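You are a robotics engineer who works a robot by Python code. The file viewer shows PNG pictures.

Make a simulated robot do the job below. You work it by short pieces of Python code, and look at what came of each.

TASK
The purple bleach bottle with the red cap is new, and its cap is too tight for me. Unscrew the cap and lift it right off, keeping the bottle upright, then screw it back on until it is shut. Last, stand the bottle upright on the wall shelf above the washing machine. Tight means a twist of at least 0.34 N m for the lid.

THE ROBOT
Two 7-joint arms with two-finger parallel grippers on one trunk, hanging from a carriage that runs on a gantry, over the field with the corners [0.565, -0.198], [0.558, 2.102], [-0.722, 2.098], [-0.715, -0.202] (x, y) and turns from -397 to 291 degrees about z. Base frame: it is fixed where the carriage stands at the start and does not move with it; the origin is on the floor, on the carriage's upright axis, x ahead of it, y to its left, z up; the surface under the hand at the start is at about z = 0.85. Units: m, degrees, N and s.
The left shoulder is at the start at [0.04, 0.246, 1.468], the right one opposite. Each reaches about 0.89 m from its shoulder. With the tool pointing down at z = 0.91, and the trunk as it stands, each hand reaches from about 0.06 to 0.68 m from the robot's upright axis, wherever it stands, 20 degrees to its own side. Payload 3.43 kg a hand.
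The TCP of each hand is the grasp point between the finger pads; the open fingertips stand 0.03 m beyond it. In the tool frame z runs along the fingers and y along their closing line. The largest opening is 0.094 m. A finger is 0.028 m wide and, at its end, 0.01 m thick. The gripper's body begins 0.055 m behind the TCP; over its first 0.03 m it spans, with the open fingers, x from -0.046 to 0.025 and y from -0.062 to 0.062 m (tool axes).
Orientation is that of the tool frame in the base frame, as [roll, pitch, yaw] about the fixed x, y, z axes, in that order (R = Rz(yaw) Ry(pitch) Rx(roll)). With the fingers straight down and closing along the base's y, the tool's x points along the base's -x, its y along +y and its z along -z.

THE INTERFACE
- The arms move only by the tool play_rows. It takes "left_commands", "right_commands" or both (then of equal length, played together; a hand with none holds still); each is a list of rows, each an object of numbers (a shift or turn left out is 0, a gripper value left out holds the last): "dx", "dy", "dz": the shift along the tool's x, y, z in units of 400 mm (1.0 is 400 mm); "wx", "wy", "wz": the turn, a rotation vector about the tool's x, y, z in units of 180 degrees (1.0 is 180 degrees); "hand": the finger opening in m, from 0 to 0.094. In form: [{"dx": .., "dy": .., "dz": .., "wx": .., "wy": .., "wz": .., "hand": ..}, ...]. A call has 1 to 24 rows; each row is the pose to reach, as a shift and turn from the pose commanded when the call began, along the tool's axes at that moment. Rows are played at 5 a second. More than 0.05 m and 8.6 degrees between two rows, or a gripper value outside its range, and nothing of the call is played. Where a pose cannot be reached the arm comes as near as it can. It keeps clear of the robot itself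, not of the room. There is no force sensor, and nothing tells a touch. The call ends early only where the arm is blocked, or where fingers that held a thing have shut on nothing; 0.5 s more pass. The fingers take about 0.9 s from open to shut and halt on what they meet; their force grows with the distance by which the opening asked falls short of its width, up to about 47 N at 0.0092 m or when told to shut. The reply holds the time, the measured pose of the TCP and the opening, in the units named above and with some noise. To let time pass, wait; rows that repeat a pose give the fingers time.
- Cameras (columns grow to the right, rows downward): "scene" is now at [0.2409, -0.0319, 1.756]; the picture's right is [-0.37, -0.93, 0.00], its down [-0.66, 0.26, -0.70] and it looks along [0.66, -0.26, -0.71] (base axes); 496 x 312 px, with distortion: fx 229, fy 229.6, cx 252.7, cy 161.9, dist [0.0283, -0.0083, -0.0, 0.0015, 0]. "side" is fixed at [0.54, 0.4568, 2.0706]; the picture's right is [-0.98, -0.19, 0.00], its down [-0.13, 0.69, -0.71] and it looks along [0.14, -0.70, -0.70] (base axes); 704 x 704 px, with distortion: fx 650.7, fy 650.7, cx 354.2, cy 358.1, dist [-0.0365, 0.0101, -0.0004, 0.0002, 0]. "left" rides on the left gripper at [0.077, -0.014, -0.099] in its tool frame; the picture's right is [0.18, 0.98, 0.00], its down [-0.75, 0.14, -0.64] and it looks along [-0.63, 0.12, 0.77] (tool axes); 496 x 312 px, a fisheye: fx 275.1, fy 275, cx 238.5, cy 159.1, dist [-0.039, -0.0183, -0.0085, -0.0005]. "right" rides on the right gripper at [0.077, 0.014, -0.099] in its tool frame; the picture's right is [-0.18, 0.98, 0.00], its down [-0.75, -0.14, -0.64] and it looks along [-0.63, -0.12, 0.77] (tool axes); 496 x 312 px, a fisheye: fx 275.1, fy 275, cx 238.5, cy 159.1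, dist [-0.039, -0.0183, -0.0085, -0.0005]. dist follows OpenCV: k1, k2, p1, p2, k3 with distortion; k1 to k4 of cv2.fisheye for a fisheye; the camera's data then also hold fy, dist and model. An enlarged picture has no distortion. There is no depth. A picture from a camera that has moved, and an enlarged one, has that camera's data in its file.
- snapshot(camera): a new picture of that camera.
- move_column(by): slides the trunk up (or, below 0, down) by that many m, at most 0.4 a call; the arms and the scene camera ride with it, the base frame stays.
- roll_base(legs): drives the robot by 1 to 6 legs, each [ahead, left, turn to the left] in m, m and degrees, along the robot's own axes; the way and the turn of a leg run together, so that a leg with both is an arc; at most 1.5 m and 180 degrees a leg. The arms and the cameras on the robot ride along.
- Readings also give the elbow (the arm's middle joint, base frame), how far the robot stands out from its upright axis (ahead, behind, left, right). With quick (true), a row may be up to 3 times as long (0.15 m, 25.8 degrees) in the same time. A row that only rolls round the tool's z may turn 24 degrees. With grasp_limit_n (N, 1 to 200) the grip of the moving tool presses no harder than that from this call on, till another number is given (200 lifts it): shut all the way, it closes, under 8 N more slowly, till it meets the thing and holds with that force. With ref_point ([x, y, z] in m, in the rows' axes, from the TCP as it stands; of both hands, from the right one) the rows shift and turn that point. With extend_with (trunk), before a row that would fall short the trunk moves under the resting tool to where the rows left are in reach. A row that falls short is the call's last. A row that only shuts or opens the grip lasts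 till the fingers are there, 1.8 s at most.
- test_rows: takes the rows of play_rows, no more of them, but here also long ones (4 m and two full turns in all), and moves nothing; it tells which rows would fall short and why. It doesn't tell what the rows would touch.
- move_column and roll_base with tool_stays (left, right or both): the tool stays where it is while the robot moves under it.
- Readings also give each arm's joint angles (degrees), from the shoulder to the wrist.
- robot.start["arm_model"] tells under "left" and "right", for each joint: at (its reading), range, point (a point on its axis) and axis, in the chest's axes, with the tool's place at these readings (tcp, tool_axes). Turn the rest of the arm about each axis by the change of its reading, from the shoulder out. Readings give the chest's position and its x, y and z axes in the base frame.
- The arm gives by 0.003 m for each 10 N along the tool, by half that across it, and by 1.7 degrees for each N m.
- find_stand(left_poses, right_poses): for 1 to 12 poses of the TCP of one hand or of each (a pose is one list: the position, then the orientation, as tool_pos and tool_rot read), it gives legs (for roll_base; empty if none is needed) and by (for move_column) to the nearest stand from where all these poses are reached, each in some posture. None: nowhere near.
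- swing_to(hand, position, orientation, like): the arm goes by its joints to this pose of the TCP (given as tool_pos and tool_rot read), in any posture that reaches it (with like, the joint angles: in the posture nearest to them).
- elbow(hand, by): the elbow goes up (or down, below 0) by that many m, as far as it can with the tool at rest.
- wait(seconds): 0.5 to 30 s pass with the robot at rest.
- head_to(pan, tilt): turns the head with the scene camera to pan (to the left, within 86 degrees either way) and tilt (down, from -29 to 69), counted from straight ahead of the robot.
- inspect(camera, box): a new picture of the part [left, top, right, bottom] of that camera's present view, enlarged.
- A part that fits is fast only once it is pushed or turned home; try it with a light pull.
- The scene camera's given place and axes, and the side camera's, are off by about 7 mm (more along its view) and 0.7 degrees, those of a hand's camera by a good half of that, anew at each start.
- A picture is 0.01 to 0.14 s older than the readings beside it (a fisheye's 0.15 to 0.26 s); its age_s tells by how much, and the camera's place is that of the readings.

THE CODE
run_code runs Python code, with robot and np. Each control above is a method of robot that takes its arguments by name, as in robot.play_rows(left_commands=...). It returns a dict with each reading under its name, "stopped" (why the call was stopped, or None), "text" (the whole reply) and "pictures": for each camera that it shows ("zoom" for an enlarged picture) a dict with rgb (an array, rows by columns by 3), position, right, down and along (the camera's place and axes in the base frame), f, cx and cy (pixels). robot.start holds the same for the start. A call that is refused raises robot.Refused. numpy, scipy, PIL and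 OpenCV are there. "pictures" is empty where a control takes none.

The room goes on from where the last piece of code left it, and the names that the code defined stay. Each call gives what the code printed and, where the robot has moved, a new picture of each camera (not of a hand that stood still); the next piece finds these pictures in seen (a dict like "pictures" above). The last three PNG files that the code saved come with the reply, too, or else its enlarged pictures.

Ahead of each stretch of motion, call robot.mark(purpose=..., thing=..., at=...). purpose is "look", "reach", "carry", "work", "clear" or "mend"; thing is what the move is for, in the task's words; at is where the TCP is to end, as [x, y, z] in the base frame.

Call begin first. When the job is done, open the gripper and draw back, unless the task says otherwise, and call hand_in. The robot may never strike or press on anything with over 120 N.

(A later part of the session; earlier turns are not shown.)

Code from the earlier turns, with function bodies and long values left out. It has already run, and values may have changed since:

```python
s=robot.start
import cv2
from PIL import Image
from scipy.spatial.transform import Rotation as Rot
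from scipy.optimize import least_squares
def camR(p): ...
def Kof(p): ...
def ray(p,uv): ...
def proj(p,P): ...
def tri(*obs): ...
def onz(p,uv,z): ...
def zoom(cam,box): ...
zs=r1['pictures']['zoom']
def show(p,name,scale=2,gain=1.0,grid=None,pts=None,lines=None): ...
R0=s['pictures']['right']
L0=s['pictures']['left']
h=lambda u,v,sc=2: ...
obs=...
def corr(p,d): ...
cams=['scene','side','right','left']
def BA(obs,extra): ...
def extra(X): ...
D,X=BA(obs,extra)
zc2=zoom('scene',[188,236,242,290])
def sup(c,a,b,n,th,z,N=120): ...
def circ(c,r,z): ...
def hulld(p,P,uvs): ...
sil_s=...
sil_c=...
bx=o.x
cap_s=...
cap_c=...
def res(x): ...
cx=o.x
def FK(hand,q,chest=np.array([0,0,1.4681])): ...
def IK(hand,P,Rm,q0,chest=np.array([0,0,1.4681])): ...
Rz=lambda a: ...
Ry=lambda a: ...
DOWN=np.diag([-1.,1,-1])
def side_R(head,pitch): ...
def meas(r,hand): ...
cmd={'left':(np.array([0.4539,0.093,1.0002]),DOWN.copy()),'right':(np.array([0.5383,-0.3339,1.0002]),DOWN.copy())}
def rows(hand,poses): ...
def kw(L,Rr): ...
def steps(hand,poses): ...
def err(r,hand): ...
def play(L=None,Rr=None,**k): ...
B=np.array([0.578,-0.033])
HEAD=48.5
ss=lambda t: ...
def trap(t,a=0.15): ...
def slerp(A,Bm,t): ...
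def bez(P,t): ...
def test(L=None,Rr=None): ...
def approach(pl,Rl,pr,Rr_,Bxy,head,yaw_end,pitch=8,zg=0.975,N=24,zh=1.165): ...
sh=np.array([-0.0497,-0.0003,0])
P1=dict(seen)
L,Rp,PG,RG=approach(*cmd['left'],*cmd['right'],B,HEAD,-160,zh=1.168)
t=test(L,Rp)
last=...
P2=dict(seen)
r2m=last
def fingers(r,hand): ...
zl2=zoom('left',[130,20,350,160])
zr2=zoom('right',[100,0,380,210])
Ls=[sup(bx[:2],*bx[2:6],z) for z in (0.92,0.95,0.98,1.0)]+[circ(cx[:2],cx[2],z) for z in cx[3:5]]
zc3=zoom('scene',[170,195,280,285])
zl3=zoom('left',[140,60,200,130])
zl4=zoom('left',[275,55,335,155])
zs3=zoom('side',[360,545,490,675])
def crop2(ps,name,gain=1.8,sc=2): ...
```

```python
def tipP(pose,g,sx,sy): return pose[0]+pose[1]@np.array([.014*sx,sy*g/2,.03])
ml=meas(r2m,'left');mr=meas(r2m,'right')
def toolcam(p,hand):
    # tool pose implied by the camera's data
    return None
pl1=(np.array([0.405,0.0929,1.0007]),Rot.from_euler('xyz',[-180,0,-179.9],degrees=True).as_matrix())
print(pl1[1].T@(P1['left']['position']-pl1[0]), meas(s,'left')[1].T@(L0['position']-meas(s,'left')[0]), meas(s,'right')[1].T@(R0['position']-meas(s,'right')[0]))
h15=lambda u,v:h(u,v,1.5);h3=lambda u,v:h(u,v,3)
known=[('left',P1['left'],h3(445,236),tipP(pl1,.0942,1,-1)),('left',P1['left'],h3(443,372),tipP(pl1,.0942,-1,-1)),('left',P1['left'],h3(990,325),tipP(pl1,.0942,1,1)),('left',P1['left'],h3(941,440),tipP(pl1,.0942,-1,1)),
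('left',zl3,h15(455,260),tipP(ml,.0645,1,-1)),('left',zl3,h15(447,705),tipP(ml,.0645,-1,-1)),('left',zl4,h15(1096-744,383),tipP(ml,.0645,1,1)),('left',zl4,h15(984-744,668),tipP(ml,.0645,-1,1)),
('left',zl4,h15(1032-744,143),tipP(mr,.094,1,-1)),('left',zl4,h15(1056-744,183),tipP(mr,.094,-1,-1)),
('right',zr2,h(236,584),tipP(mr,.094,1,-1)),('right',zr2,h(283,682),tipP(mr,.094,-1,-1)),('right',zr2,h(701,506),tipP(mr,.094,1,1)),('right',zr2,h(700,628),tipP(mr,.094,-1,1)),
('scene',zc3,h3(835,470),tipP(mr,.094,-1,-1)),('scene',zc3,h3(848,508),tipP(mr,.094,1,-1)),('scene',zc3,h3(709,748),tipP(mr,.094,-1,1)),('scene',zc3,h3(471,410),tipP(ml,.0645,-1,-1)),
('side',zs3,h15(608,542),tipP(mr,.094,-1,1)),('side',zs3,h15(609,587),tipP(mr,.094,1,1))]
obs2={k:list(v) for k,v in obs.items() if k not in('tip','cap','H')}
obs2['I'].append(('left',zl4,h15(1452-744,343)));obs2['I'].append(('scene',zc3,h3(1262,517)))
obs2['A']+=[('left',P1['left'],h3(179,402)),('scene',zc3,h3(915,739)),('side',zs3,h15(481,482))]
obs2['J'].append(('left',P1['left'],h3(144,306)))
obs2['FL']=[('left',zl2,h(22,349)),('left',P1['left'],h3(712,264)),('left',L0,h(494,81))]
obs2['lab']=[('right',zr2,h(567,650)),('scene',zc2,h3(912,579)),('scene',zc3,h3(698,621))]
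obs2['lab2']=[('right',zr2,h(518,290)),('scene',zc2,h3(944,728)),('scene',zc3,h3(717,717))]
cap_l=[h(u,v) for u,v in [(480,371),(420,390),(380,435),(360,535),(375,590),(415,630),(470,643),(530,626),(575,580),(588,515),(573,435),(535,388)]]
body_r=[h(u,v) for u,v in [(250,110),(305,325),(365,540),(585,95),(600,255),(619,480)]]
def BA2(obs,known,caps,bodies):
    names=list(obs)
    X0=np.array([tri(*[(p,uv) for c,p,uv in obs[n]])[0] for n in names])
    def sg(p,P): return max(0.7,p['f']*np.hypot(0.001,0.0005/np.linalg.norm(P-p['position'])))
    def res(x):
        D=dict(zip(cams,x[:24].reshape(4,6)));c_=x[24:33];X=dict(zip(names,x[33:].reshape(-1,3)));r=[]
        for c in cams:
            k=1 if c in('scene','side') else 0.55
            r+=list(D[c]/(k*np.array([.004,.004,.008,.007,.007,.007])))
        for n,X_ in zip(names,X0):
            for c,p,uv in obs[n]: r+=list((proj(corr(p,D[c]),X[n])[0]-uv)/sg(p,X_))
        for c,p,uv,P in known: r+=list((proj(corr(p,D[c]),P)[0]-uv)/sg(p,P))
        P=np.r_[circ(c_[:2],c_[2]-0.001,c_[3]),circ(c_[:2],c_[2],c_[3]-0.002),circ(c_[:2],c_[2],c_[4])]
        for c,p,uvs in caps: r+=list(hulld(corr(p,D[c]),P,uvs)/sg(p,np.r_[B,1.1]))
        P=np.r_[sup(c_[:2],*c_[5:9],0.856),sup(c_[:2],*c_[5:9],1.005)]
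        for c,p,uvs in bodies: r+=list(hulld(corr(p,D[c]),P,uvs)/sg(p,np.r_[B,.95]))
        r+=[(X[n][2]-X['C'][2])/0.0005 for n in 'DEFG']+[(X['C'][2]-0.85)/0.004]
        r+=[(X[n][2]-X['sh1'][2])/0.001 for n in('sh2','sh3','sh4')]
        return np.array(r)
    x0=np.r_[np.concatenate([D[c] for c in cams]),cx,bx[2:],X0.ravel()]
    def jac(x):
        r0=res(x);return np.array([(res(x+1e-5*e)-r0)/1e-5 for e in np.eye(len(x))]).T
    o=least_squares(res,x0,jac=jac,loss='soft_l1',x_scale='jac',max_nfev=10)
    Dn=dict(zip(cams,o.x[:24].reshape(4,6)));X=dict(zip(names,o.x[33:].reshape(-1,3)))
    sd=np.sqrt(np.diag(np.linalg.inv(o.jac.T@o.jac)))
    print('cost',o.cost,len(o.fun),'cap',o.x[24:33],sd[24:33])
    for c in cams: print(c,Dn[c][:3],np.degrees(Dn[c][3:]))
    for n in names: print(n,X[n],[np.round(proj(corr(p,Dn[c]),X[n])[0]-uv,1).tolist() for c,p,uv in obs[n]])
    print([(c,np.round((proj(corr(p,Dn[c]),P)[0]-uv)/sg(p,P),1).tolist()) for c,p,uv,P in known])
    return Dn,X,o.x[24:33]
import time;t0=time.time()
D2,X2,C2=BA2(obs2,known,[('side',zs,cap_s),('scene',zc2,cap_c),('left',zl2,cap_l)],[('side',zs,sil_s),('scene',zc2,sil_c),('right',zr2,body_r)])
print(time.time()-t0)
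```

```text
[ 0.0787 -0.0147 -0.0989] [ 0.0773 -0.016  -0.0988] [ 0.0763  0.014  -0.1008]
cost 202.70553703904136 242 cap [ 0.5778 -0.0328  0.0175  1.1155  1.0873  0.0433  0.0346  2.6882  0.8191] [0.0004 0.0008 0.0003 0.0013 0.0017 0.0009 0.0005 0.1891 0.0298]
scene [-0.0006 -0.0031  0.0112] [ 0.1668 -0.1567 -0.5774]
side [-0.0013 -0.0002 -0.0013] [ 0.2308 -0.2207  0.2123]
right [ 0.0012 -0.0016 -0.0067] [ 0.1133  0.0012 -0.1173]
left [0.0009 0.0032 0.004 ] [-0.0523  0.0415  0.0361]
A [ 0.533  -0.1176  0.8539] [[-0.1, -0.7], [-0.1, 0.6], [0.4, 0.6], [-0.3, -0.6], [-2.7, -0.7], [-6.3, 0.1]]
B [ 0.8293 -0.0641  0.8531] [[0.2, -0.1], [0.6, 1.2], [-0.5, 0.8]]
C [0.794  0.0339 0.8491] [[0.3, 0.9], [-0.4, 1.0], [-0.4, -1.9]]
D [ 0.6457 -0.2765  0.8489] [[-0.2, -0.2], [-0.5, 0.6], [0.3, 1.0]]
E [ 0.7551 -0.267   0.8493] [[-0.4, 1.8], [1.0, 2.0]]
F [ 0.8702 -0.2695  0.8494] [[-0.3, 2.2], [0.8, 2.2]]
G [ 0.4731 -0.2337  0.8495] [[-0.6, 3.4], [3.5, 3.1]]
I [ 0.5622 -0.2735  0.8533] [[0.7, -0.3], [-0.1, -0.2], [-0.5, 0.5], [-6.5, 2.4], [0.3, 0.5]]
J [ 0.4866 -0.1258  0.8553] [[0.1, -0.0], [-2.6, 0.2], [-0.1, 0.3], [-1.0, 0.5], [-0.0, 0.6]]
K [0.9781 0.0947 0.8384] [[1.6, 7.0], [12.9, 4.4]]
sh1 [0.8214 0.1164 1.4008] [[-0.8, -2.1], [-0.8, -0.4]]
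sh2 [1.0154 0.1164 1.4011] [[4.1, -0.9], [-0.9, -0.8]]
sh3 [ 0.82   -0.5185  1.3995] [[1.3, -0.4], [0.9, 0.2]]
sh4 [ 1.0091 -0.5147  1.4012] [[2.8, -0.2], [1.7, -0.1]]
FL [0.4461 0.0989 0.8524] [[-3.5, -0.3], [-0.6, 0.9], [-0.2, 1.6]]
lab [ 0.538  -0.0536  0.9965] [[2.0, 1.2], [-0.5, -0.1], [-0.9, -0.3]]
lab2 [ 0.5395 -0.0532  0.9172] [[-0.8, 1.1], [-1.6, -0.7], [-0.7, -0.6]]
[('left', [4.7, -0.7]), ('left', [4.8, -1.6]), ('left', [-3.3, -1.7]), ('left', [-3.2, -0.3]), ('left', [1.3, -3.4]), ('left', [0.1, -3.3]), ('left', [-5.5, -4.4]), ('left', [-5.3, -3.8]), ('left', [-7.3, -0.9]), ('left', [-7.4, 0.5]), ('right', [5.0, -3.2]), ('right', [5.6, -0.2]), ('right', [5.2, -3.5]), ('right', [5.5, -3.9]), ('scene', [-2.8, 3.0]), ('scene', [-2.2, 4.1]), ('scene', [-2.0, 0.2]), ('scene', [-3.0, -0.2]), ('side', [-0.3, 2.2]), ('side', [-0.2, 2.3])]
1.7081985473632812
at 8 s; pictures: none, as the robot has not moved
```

```python
def BA3(obs,known,caps,bodies):
    names=list(obs)
    X0=np.array([tri(*[(p,uv) for c,p,uv in obs[n]])[0] for n in names])
    allp=[(c,p) for n in names for c,p,uv in obs[n]]+[(k[0],k[1]) for k in known]
    keys=sorted({tuple(p['position']) for c,p in allp if c!='side'});nk=len(keys)
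    def sg(p,P): return max(0.7,p['f']*np.hypot(0.001,0.0004/np.linalg.norm(P-p['position'])))
    def unpack(x):
        D=dict(zip(cams,x[:24].reshape(4,6)));E=dict(zip(keys,x[35:35+6*nk].reshape(-1,6)))
        return D,x[24:33],x[33:35],E,dict(zip(names,x[35+6*nk:].reshape(-1,3)))
    def res(x,verbose=False):
        D,c_,fo,E,X=unpack(x);r=[];cache={}
        def cc(c,p):
            if id(p) not in cache: cache[id(p)]=corr(p,D[c]+E.get(tuple(p['position']),0))
            return cache[id(p)]
        for c in cams:
            k=1 if c in('scene','side') else 0.55
            r+=list(D[c]/(k*np.array([.004,.004,.008,.007,.007,.007])))
        for e in E.values(): r+=list(e/np.array([.0012]*3+[.002]*3))
        r+=list(fo/0.001)
        for n,X_ in zip(names,X0):
            for c,p,uv in obs[n]:
                r+=list((proj(cc(c,p),X[n])[0]-uv)/sg(p,X_))
                if verbose and np.abs(r[-2:]).max()>1.5: print(n,c,r[-2:])
        for c,p,uv,P,dy,dz in known:
            r+=list((proj(cc(c,p),P+dy*fo[0]+dz*fo[1])[0]-uv)/sg(p,P))
            if verbose and np.abs(r[-2:]).max()>1.5: print('known',c,uv,r[-2:])
        P=np.r_[circ(c_[:2],c_[2]-0.001,c_[3]),circ(c_[:2],c_[2],c_[3]-0.002),circ(c_[:2],c_[2],c_[4])]
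        for c,p,uvs in caps: r+=list(hulld(cc(c,p),P,uvs)/sg(p,np.r_[B,1.1]))
        P=np.r_[sup(c_[:2],*c_[5:9],0.856),sup(c_[:2],*c_[5:9],1.005)]
        for c,p,uvs in bodies: r+=list(hulld(cc(c,p),P,uvs)/sg(p,np.r_[B,.95]))
        r+=[(X[n][2]-X['C'][2])/0.0005 for n in 'DEFG']+[(X['C'][2]-0.85)/0.004]
        r+=[(X[n][2]-X['sh1'][2])/0.001 for n in('sh2','sh3','sh4')]
        return np.array(r)
    x=np.r_[np.concatenate([D[c] for c in cams]),cx,bx[2:],0,0,np.zeros(6*nk),X0.ravel()]
    for it in range(8):
        r0=res(x);J=np.array([(res(x+1e-5*e)-r0)/1e-5 for e in np.eye(len(x))]).T
        w=1/(1+(r0/2)**2)**0.25 if it>1 else np.ones(len(r0))
        x=x-np.linalg.lstsq(J*w[:,None],r0*w,rcond=None)[0]
    r0=res(x,True);sd=np.sqrt(np.diag(np.linalg.inv(J.T@J)));Dn,c_,fo,E,X=unpack(x)
    print('chi2',r0@r0,len(r0),'cap',c_,sd[24:33],'finger',fo)
    for c in cams: print(c,Dn[c][:3],np.degrees(Dn[c][3:]))
    for k,e in E.items(): print(np.array(k),e[:3],np.degrees(e[3:]))
    print({n:X[n] for n in X})
    return Dn,X,c_,E
kk=[(pl1,-1),(pl1,-1),(pl1,1),(pl1,1),(ml,-1),(ml,-1),(ml,1),(ml,1),(mr,-1),(mr,-1),(mr,-1),(mr,-1),(mr,1),(mr,1),(mr,-1),(mr,-1),(mr,1),(ml,-1),(mr,1),(mr,1)]
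known3=[k+(m[1][:,1]*sy,m[1][:,2]) for k,(m,sy) in zip(known,kk)]
D3,X3,C3,E3=BA3(obs2,known3,[('side',zs,cap_s),('scene',zc2,cap_c),('left',zl2,cap_l)],[('side',zs,sil_s),('scene',zc2,sil_c),('right',zr2,body_r)])
```

```text
A scene [np.float64(-1.6130800845104223), np.float64(-0.21247369637499355)]
known left (313.3333333333333, 146.33333333333334) [np.float64(-0.18059154505933245), np.float64(2.072184710187419)]
known right (141.25, 340.75) [np.float64(0.27571864896845694), np.float64(1.5938509776684593)]
known right (349.75, 313.75) [np.float64(0.5808341452169096), np.float64(-1.5490438846212724)]
chi2 87.82963069744494 286 cap [ 0.5779 -0.029   0.0178  1.1143  1.087   0.0442  0.0352  2.6119  0.8184] [0.0003 0.0003 0.0002 0.0009 0.0011 0.0007 0.0003 0.1407 0.0213] finger [0.0011 0.0008]
scene [-0.0029 -0.0042  0.0071] [ 0.0646 -0.1438 -0.5405]
side [-0.0047  0.0014 -0.0087] [ 0.2593 -0.1276  0.1594]
right [ 0.0033 -0.0021 -0.0088] [ 0.0482 -0.0197 -0.4009]
left [0.0012 0.001  0.0072] [-0.1349 -0.2237  0.1068]
[ 0.191  -0.0318  1.7558] [ 0.0001 -0.0001  0.0004] [-0.0092 -0.0051  0.0468]
[ 0.2409 -0.0319  1.756 ] [-0.0004 -0.0002 -0.0002] [ 0.0145 -0.0065 -0.0884]
[0.3263 0.0781 1.0996] [0.0006 0.0005 0.0004] [0.0012 0.0188 0.0489]
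[0.3765 0.0771 1.0992] [0.0005 0.0005 0.0002] [-0.0178  0.0135  0.0176]
[ 0.437  -0.1721  0.9136] [ 0.0007 -0.001  -0.0007] [ 0.0293  0.0269 -0.0865]
[ 0.4615 -0.3195  1.101 ] [0.0001 0.0003 0.0002] [-0.0161 -0.0323  0.0009]
[0.6458 0.0078 1.2671] [-0.0007 -0.0007 -0.0002] [-0.0183 -0.0929 -0.0378]
{'A': array([ 0.5307, -0.1153,  0.854 ]), 'B': array([ 0.8296, -0.0603,  0.8522]), 'C': array([0.7949, 0.0377, 0.8498]), 'D': array([ 0.6442, -0.2743,  0.8497]), 'E': array([ 0.7574, -0.266 ,  0.8498]), 'F': array([ 0.8734, -0.2688,  0.8499]), 'G': array([ 0.476 , -0.2339,  0.8498]), 'I': array([ 0.562 , -0.2707,  0.8518]), 'J': array([ 0.4851, -0.1229,  0.8542]), 'K': array([0.992 , 0.0991, 0.8431]), 'sh1': array([0.8238, 0.1208, 1.3999]), 'sh2': array([1.021 , 0.1207, 1.3995]), 'sh3': array([ 0.8242, -0.5175,  1.3998]), 'sh4': array([ 1.018 , -0.514 ,  1.3999]), 'FL': array([0.446 , 0.0992, 0.8489]), 'lab': array([ 0.5374, -0.0508,  0.9952]), 'lab2': array([ 0.5383, -0.0501,  0.9149])}
at 8 s; pictures: none, as the robot has not moved
```

```python
B=np.array([0.578,-0.029]);HEAD=48.0;RG=side_R(HEAD,8);PG=np.r_[B,0.974];u=np.array([np.cos(np.radians(HEAD)),np.sin(np.radians(HEAD)),0])
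ZC=1.122;Y0=-182
N=8
pl,pr=cmd['left'][0],cmd['right'][0];Rr0=cmd['right'][1]
L=[(np.r_[pl[:2]+(B+[0,-0.0007]-pl[:2])*ss(i/4),pl[2]+(ZC-pl[2])*trap(i/N,.3)],Rz(-160+(Y0+160)*trap(i/N,.3))@DOWN,0.064-0.012*i/N) for i in range(1,N+1)]
Rp=[(bez([pr,PG-0.07*u,PG-0.03*u,PG],trap(i/N,.3)),slerp(Rr0,RG,ss(i/4)),0.094) for i in range(1,N+1)]
print(test(L,Rp))
print(test([L[3],L[7]]+[(np.r_[B,ZC+0.0002*i],Rz(Y0+20*i)@DOWN,None) for i in range(1,21)],[Rp[3]]+[Rp[7]]*21))
print(test([L[3],L[7]]+[(np.r_[B,ZC],Rz(Y0-10*i)@DOWN,None) for i in range(1,11)],[Rp[3]]+[Rp[7]]*11))
```

```text
every row is in reach
left hand would fall short: row 13, 14, 15, 16, 17 (row 13: joint 7 at its end (1 is at the shoulder); short by 0.0 m and 69.0 degrees; another posture of the arm reaches the last pose; with extend_with the robot looks for a place from which the rows are in reach)
left hand would fall short: row 10, 11, 12 (row 10: joint 7 at its end (1 is at the shoulder); short by 0.002 m and 7.0 degrees; another posture of the arm reaches the last pose; with extend_with the robot looks for a place from which the rows are in reach)
at 8 s; pictures: scene, side
```

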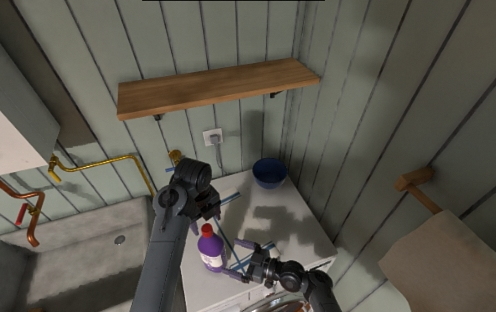

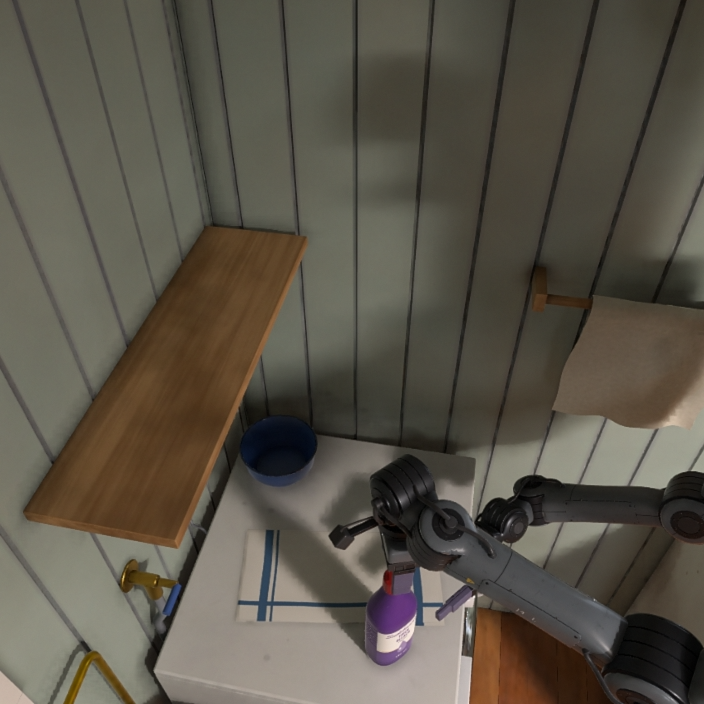

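```python
def rows(hand,poses):
    p0,R0_=cmd[hand];out=[];wp=np.zeros(3)
    for P,Rm,g in poses:
        d=R0_.T@(np.array(P)-p0)/0.4;w=Rot.from_matrix(R0_.T@Rm).as_rotvec()/np.pi
        n=np.linalg.norm(w)
        ax=w/n if n>1e-9 else (wp/np.linalg.norm(wp) if np.linalg.norm(wp)>1e-9 else np.array([0,0,1.]))
        w=min([w+2*k*ax for k in(0,-1,1)],key=lambda v:np.linalg.norm(v-wp));wp=w
        r=dict(zip(['dx','dy','dz','wx','wy','wz'],[float(round(v,7)) for v in np.r_[d,w]]))
        if g is not None:r['hand']=float(g)
        out.append(r)
    return out
t=test([L[3],L[7]]+[(np.r_[B,ZC+0.0002*i],Rz(Y0+20*i)@DOWN,None) for i in range(1,21)],[Rp[3]]+[Rp[7]]*21);print(t)
t=test([L[3],L[7]]+[(np.r_[B,ZC+0.0002*i],Rz(Y0+20*i)@DOWN,None) for i in range(1,16)],[Rp[3]]+[Rp[7]]*16);print(t)
if t.startswith('every'):
    robot.mark(purpose='reach',thing='purple bleach bottle and its red cap',at=[float(v) for v in PG])
    last=play(L+[L[-1]],Rp+[(PG,RG,0.0)],grasp_limit_n=40)
```

```text
left hand would fall short: row 21, 22 (row 21: joint 2, 7 at its end (1 is at the shoulder); short by 0.001 m and 14.0 degrees; another posture of the arm reaches the last pose; with extend_with the robot looks for a place from which the rows are in reach)
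every row is in reach
STOPPED None
t: 10.8
left_tool_pos: [0.5777, -0.0305, 1.1224]
left_tool_rot: [-179.8, 0.0, -1.9]
left_finger_gap: 0.0515
left_joint angles: [52.9, -19.1, -9.3, 41.6, -30.5, -97.8, -130.8]
left_elbow: [0.2643, 0.1333, 1.2978]
right_tool_pos: [0.5782, -0.0302, 0.9748]
right_tool_rot: [179.9, 82.2, -132.1]
right_finger_gap: 0.0738
right_joint angles: [27.9, -6.8, 18.9, 32.2, -54.5, -2.4, -35.3]
right_elbow: [0.173, -0.2167, 1.1834]
left joints allow a turn about the tool's z of: [70.0, -140.0]
right joints allow a turn about the tool's z of: [130.0, -280.0]
trunk travel left (down, up): [-0.781, 0.0]
robot x, y, heading: [-0.049, -0.0063, -0.2]
stands out: [0.732, 0.094, 0.319, 0.31]
chest position: [-0.0499, -0.0003, 1.4685]
chest axes: [[1.0, 0.0, 0.0], [0.0, 1.0, 0.0], [0.0, 0.0, 1.0]]
head pan, tilt: [-21.5, 45.2]
left err mm/deg [-0.3 -0.8  0.4] [ 0.1999 -0.0068  0.1   ]
right err mm/deg [ 0.2 -1.2  0.8] [ 0.1577 -0.1237 -0.0009]
at 11 s; pictures: scene, right, left, side
```

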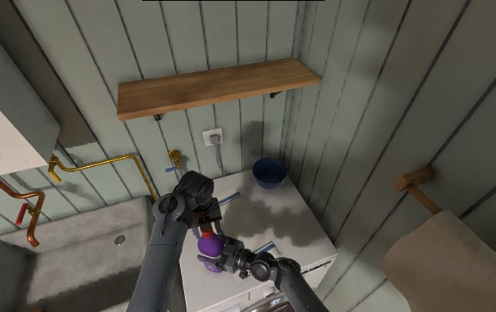

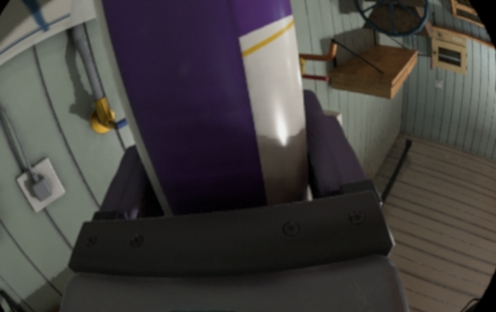

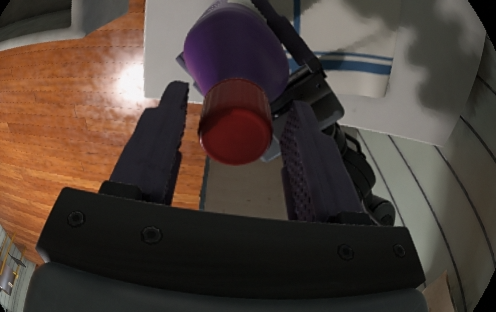

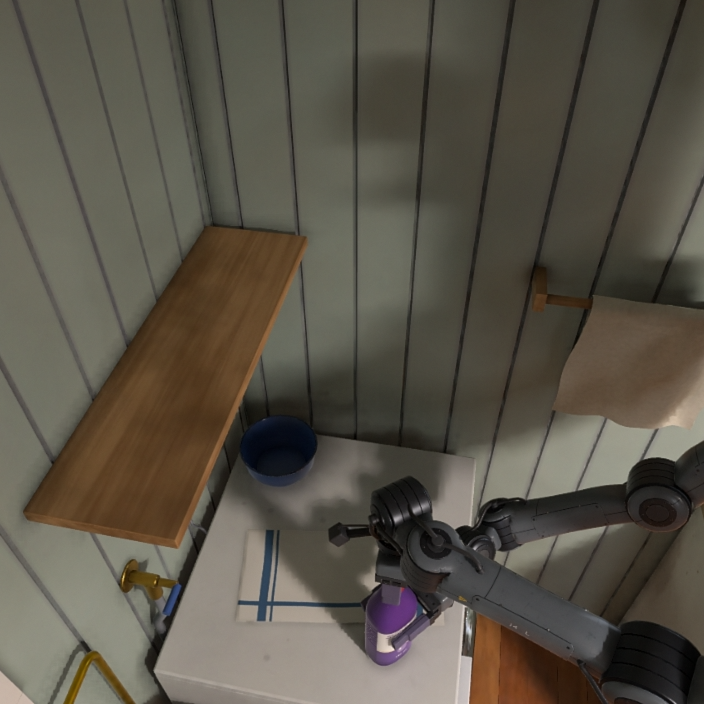

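```python
P3=dict(seen);r3m=last
zl5=zoom('left',[165,50,315,190]);zs4=zoom('side',[360,545,490,675]);zc4=zoom('scene',[180,210,260,280])
cx=C3[:5].copy();bx=np.r_[C3[:2],C3[5:]]
Ls=[sup(bx[:2],*bx[2:6],z) for z in (0.855,1.0)]+[circ(cx[:2],cx[2],z) for z in cx[3:5]]
show(corr(zl5,D3['left']),'a.png',2,1.8,lines=Ls[2:]+fingers(last,'left'))
show(corr(zs4,D3['side']),'b.png',1.5,1.8,lines=Ls[:1])
show(corr(zc4,D3['scene']),'c.png',3,1.8,lines=Ls[2:])
print(meas(last,'left')[1].T@(zl5['position']-meas(last,'left')[0]))
```

```text
[ 0.0764 -0.0149 -0.0989]
at 11 s; pictures: a.png, b.png, c.png
```

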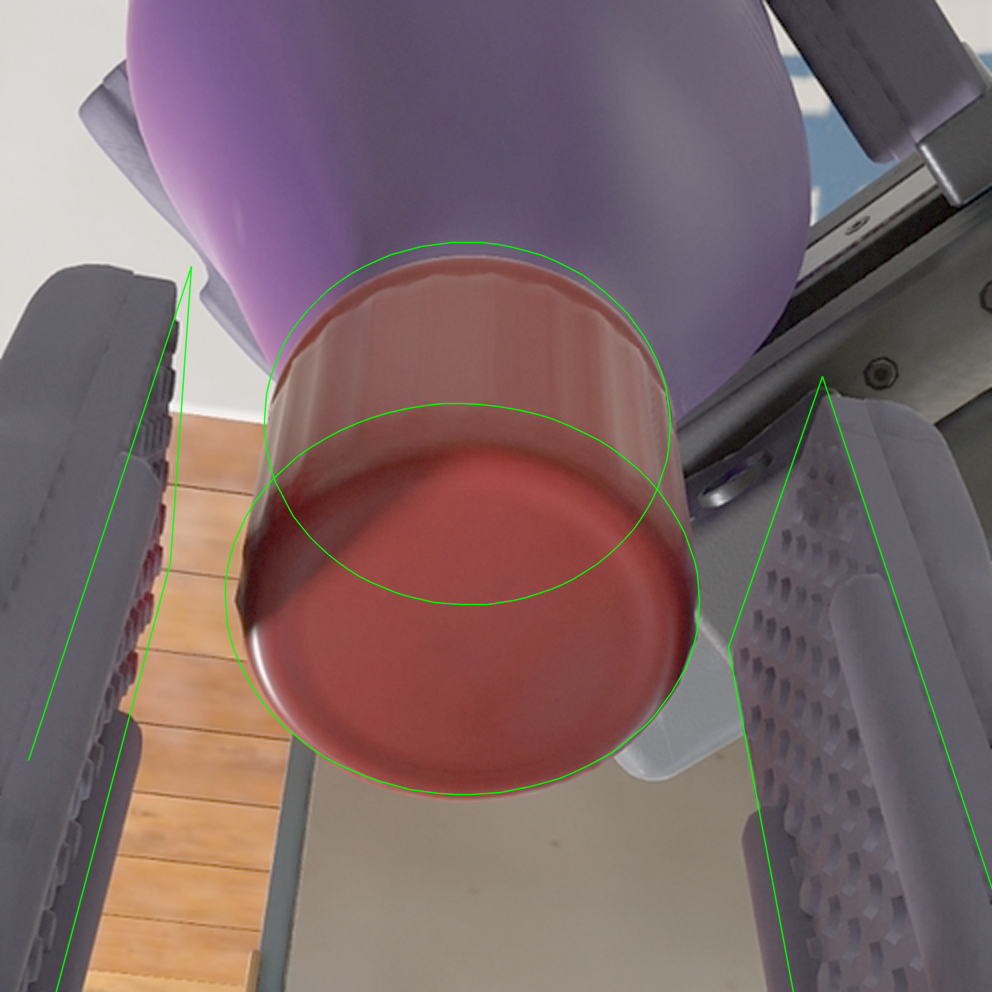

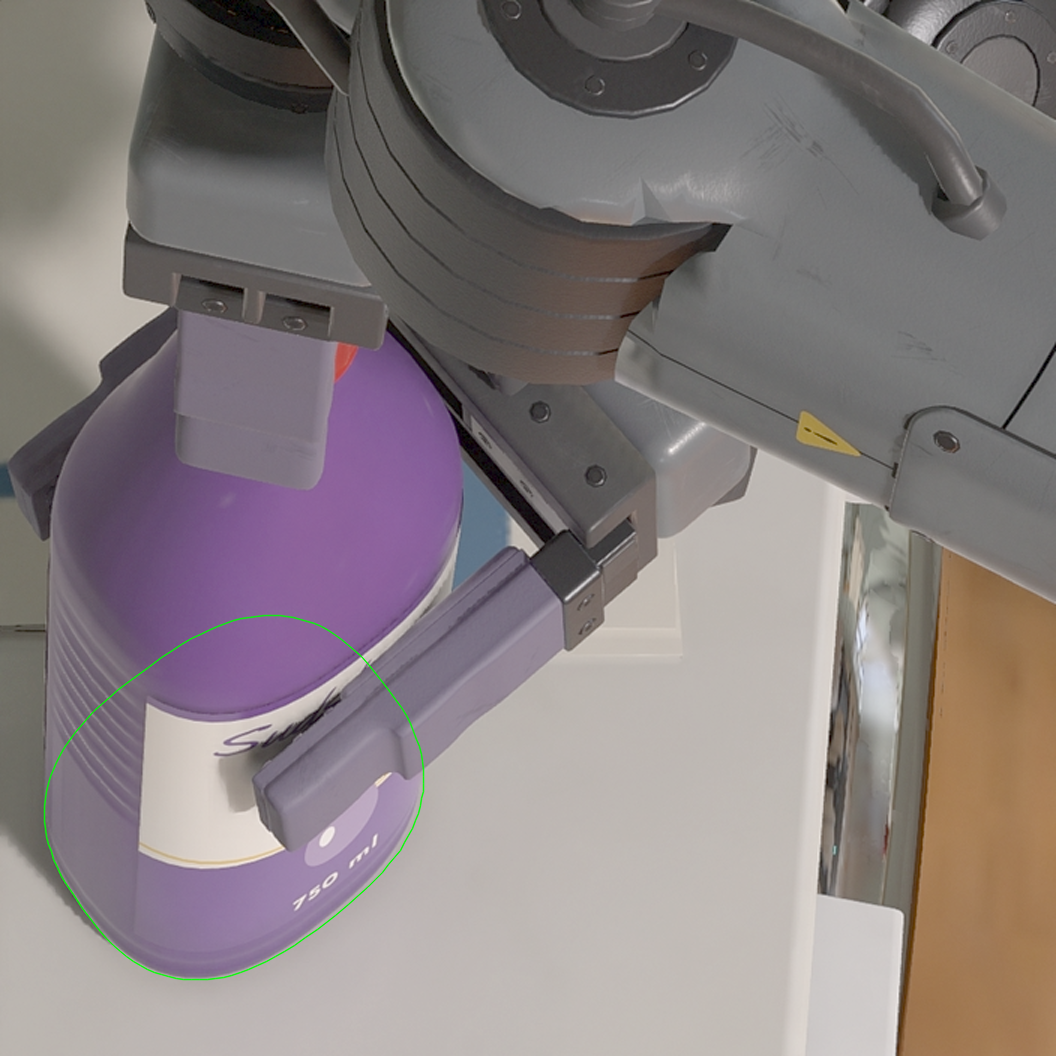

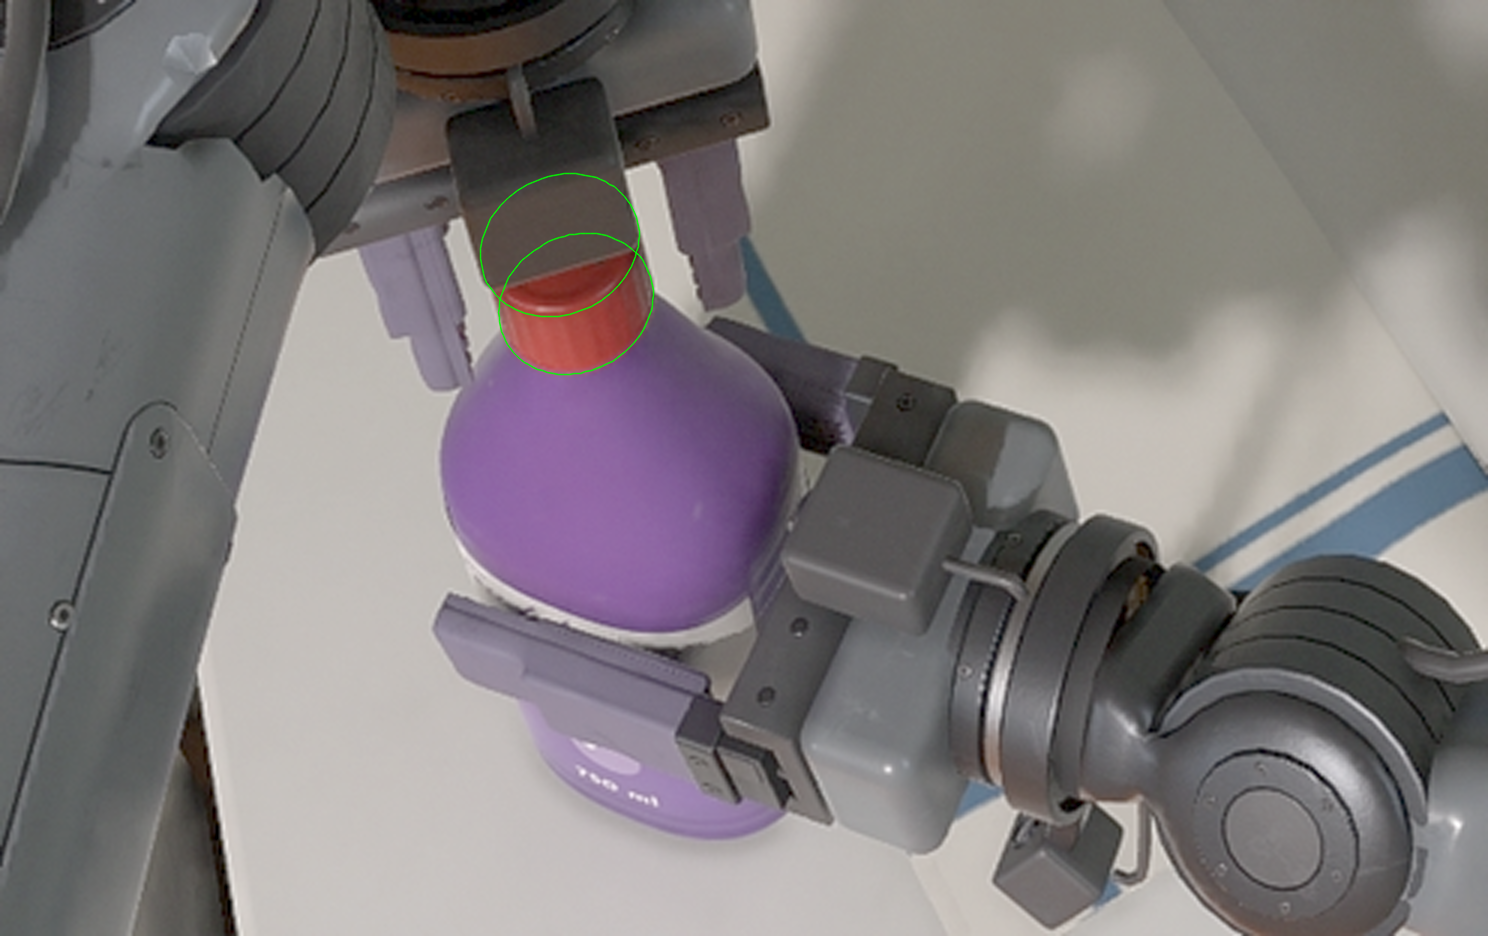

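```python
BL=B.copy()
def capP(a,dz=0): return (np.r_[BL,ZC+dz],Rz(Y0+a)@DOWN)
robot.mark(purpose='work',thing='red cap',at=[float(BL[0]),float(BL[1]),ZC+0.001])
angs=[3,8,15,23,31,39,47,55,63,71,79,87,95,102]
L=[capP(0)+(0.046,),capP(0)+(0.0,)]+[capP(a,a/360*0.0035)+(0.0,) for a in angs]
last=play(L,None,grasp_limit_n=200)
zl6=zoom('left',[165,50,315,190]);zs5=zoom('side',[360,545,490,675]);zc5=zoom('scene',[180,210,260,280])
show(zl6,'a.png',2,1.8);show(corr(zs5,D3['side']),'b.png',1.5,1.8,lines=Ls[:1]);show(corr(zc5,D3['scene']),'c.png',3,1.8,lines=Ls[3:])
```

```text
STOPPED None
t: 14.9
left_tool_pos: [0.5771, -0.0287, 1.1235]
left_tool_rot: [-179.6, 0.5, 100.2]
left_finger_gap: 0.0342
left_joint angles: [49.9, -20.2, -18.2, 46.1, 13.5, -99.2, -66.3]
left_elbow: [0.2501, 0.1204, 1.2867]
right_tool_pos: [0.5778, -0.0298, 0.9749]
right_tool_rot: [-178.2, 82.2, -129.9]
right_finger_gap: 0.0738
right_joint angles: [27.9, -6.8, 18.7, 32.2, -54.5, -2.4, -35.5]
right_elbow: [0.173, -0.2167, 1.1834]
left joints allow a turn about the tool's z of: [170.0, -50.0]
trunk travel left (down, up): [-0.781, 0.0]
robot x, y, heading: [-0.049, -0.0063, -0.2]
stands out: [0.684, 0.094, 0.32, 0.31]
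chest position: [-0.0499, -0.0003, 1.4685]
chest axes: [[1.0, 0.0001, 0.0], [-0.0001, 1.0, 0.0], [0.0, 0.0, 1.0]]
head pan, tilt: [-21.5, 45.2]
left err mm/deg [-0.9     0.3     0.5083] [-0.5624  0.3061  0.1983]
right err mm/deg [-0.2 -0.8  0.9] [-0.0111 -0.3179  0.3171]
at 15 s; pictures: scene, left, side, a.png, b.png, c.png
```

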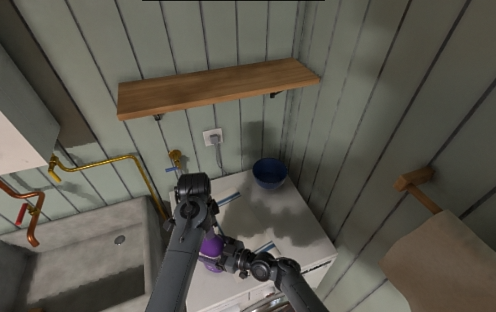

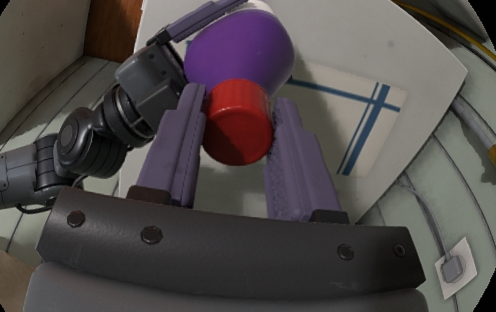

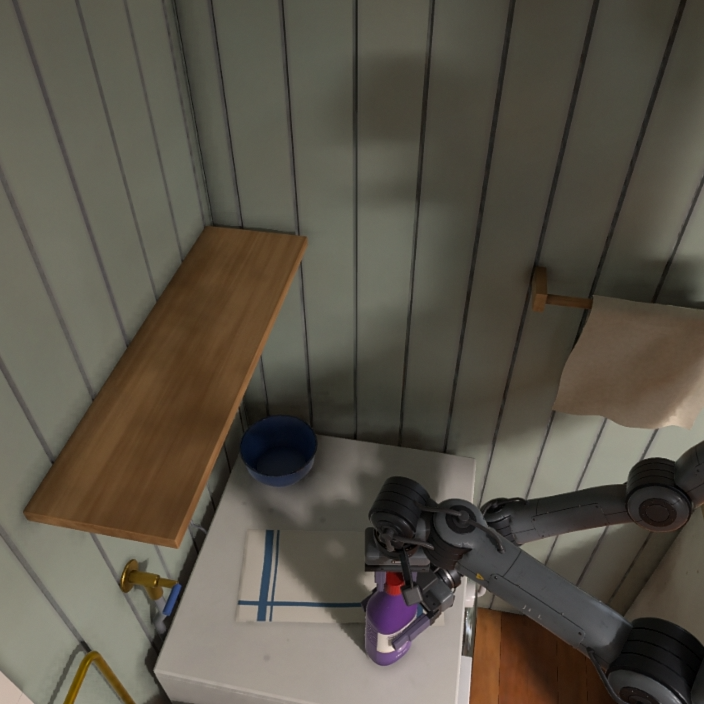

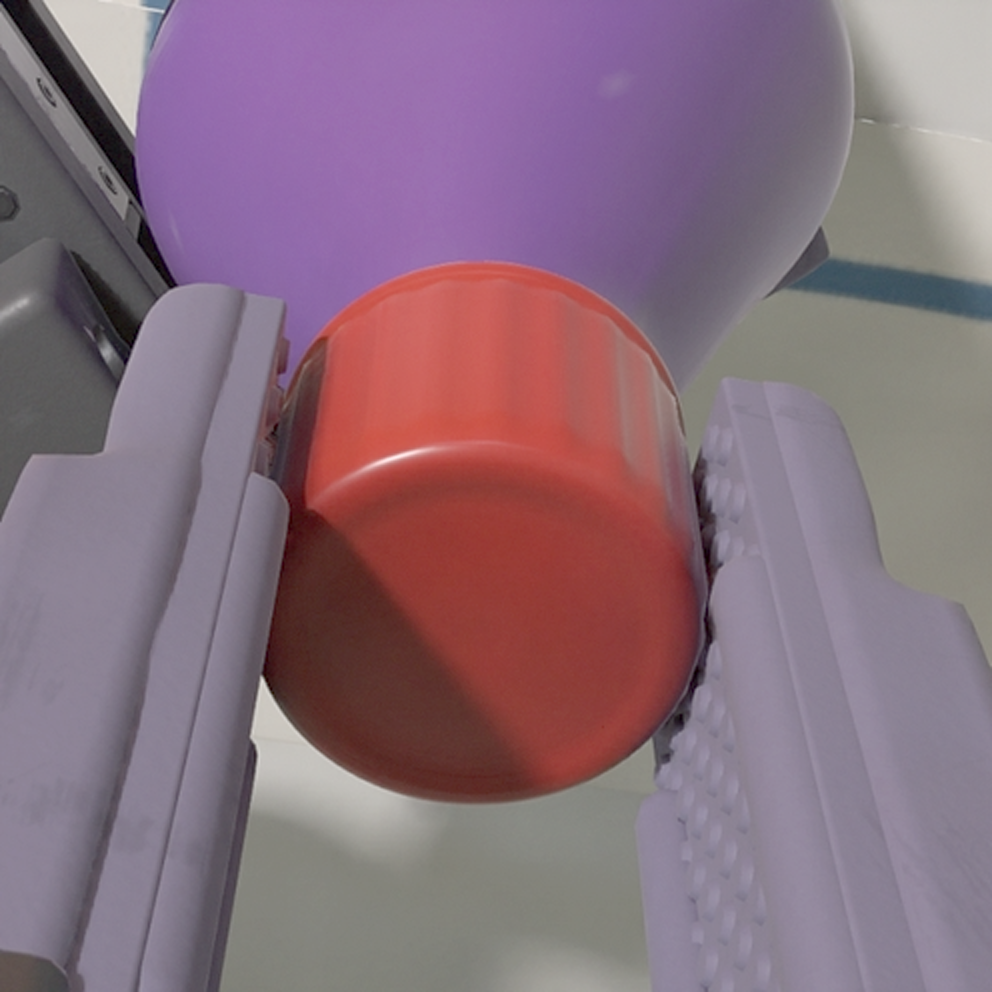

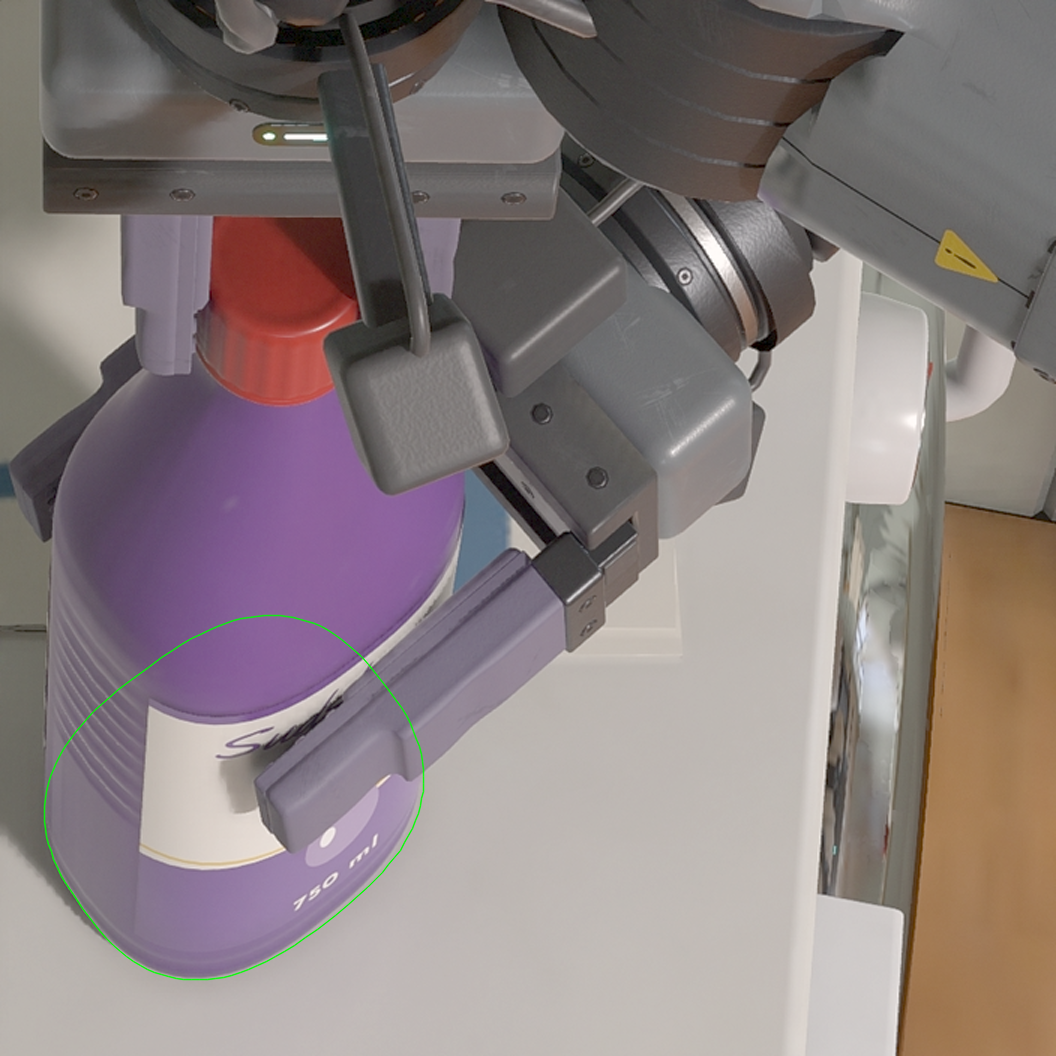

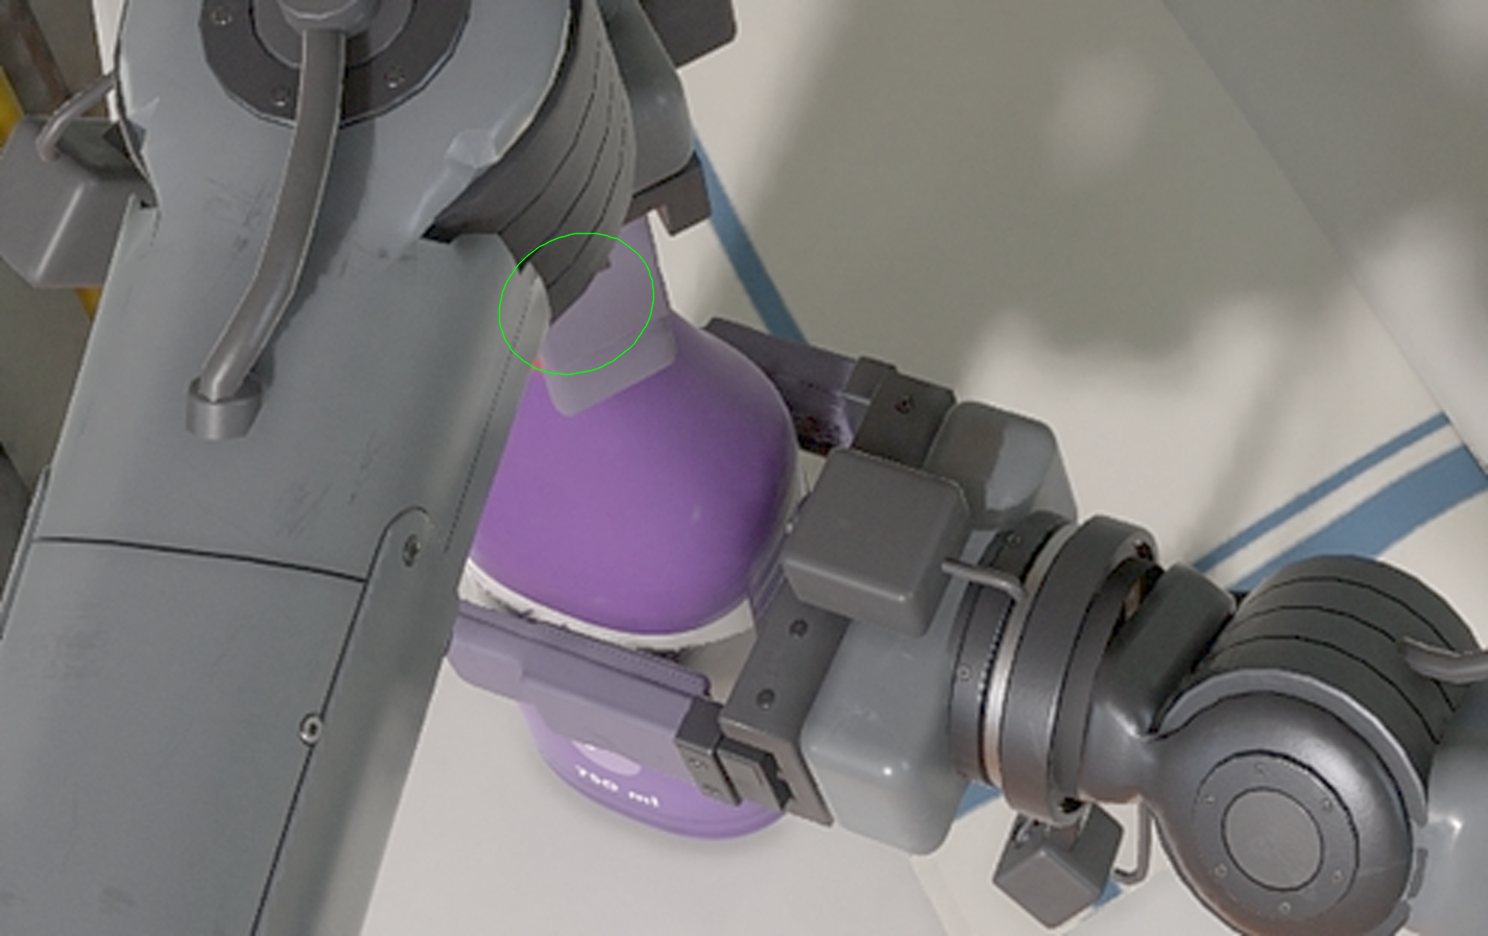

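```python
PITCH=0.0035
A1=318
angs=[102+(A1-102)*trap(i/17,.15) for i in range(1,18)]
L=[capP(a,a/360*PITCH)+(0.0,) for a in angs]+[capP(A1,A1/360*PITCH+d)+(0.0,) for d in(0.0025,0.005)]
print(steps('left',L),test(L))
robot.mark(purpose='work',thing='red cap',at=[float(v) for v in L[-1][0]])
try:
    last=play(L,None)
    zl7=zoom('left',[165,50,315,190]);zs6=zoom('side',[360,545,490,675]);zc6=zoom('scene',[180,210,260,280])
    show(zl7,'a.png',2,1.8);show(corr(zs6,D3['side']),'b.png',1.5,1.8,lines=Ls[:1]);show(corr(zc6,D3['scene']),'c.png',3,1.8,lines=Ls[3:])
except robot.Refused as e: print('refused',e)
```

```text
(np.float64(0.0024999999999999467), np.float64(14.948096885813186)) every row is in reach
STOPPED None
t: 19.0
left_tool_pos: [0.577, -0.0273, 1.1306]
left_tool_rot: [-180.0, -0.1, -44.0]
left_finger_gap: 0.0342
left_joint angles: [54.4, -23.0, -22.0, 38.5, 42.7, -97.8, 124.5]
left_elbow: [0.2567, 0.1063, 1.3106]
right_tool_pos: [0.5782, -0.0301, 0.9748]
right_tool_rot: [179.9, 82.3, -132.1]
right_finger_gap: 0.0738
right_joint angles: [27.7, -6.9, 19.0, 32.6, -54.5, -2.6, -35.2]
right_elbow: [0.174, -0.2138, 1.1831]
left joints allow a turn about the tool's z of: [360.0, -50.0]
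trunk travel left (down, up): [-0.781, 0.0]
robot x, y, heading: [-0.049, -0.0063, -0.2]
stands out: [0.719, 0.094, 0.321, 0.31]
chest position: [-0.0492, -0.0009, 1.4672]
chest axes: [[1.0, 0.0, 0.0], [0.0, 1.0, 0.0], [0.0, 0.0, 1.0]]
head pan, tilt: [-21.5, 45.2]
left err mm/deg [-1.      1.7     0.5083] [-0.0695 -0.0719 -0.    ]
right err mm/deg [ 0.2 -1.1  0.8] [ 0.2319 -0.1908 -0.0009]
at 19 s; pictures: scene, left, side, a.png, b.png, c.png
```

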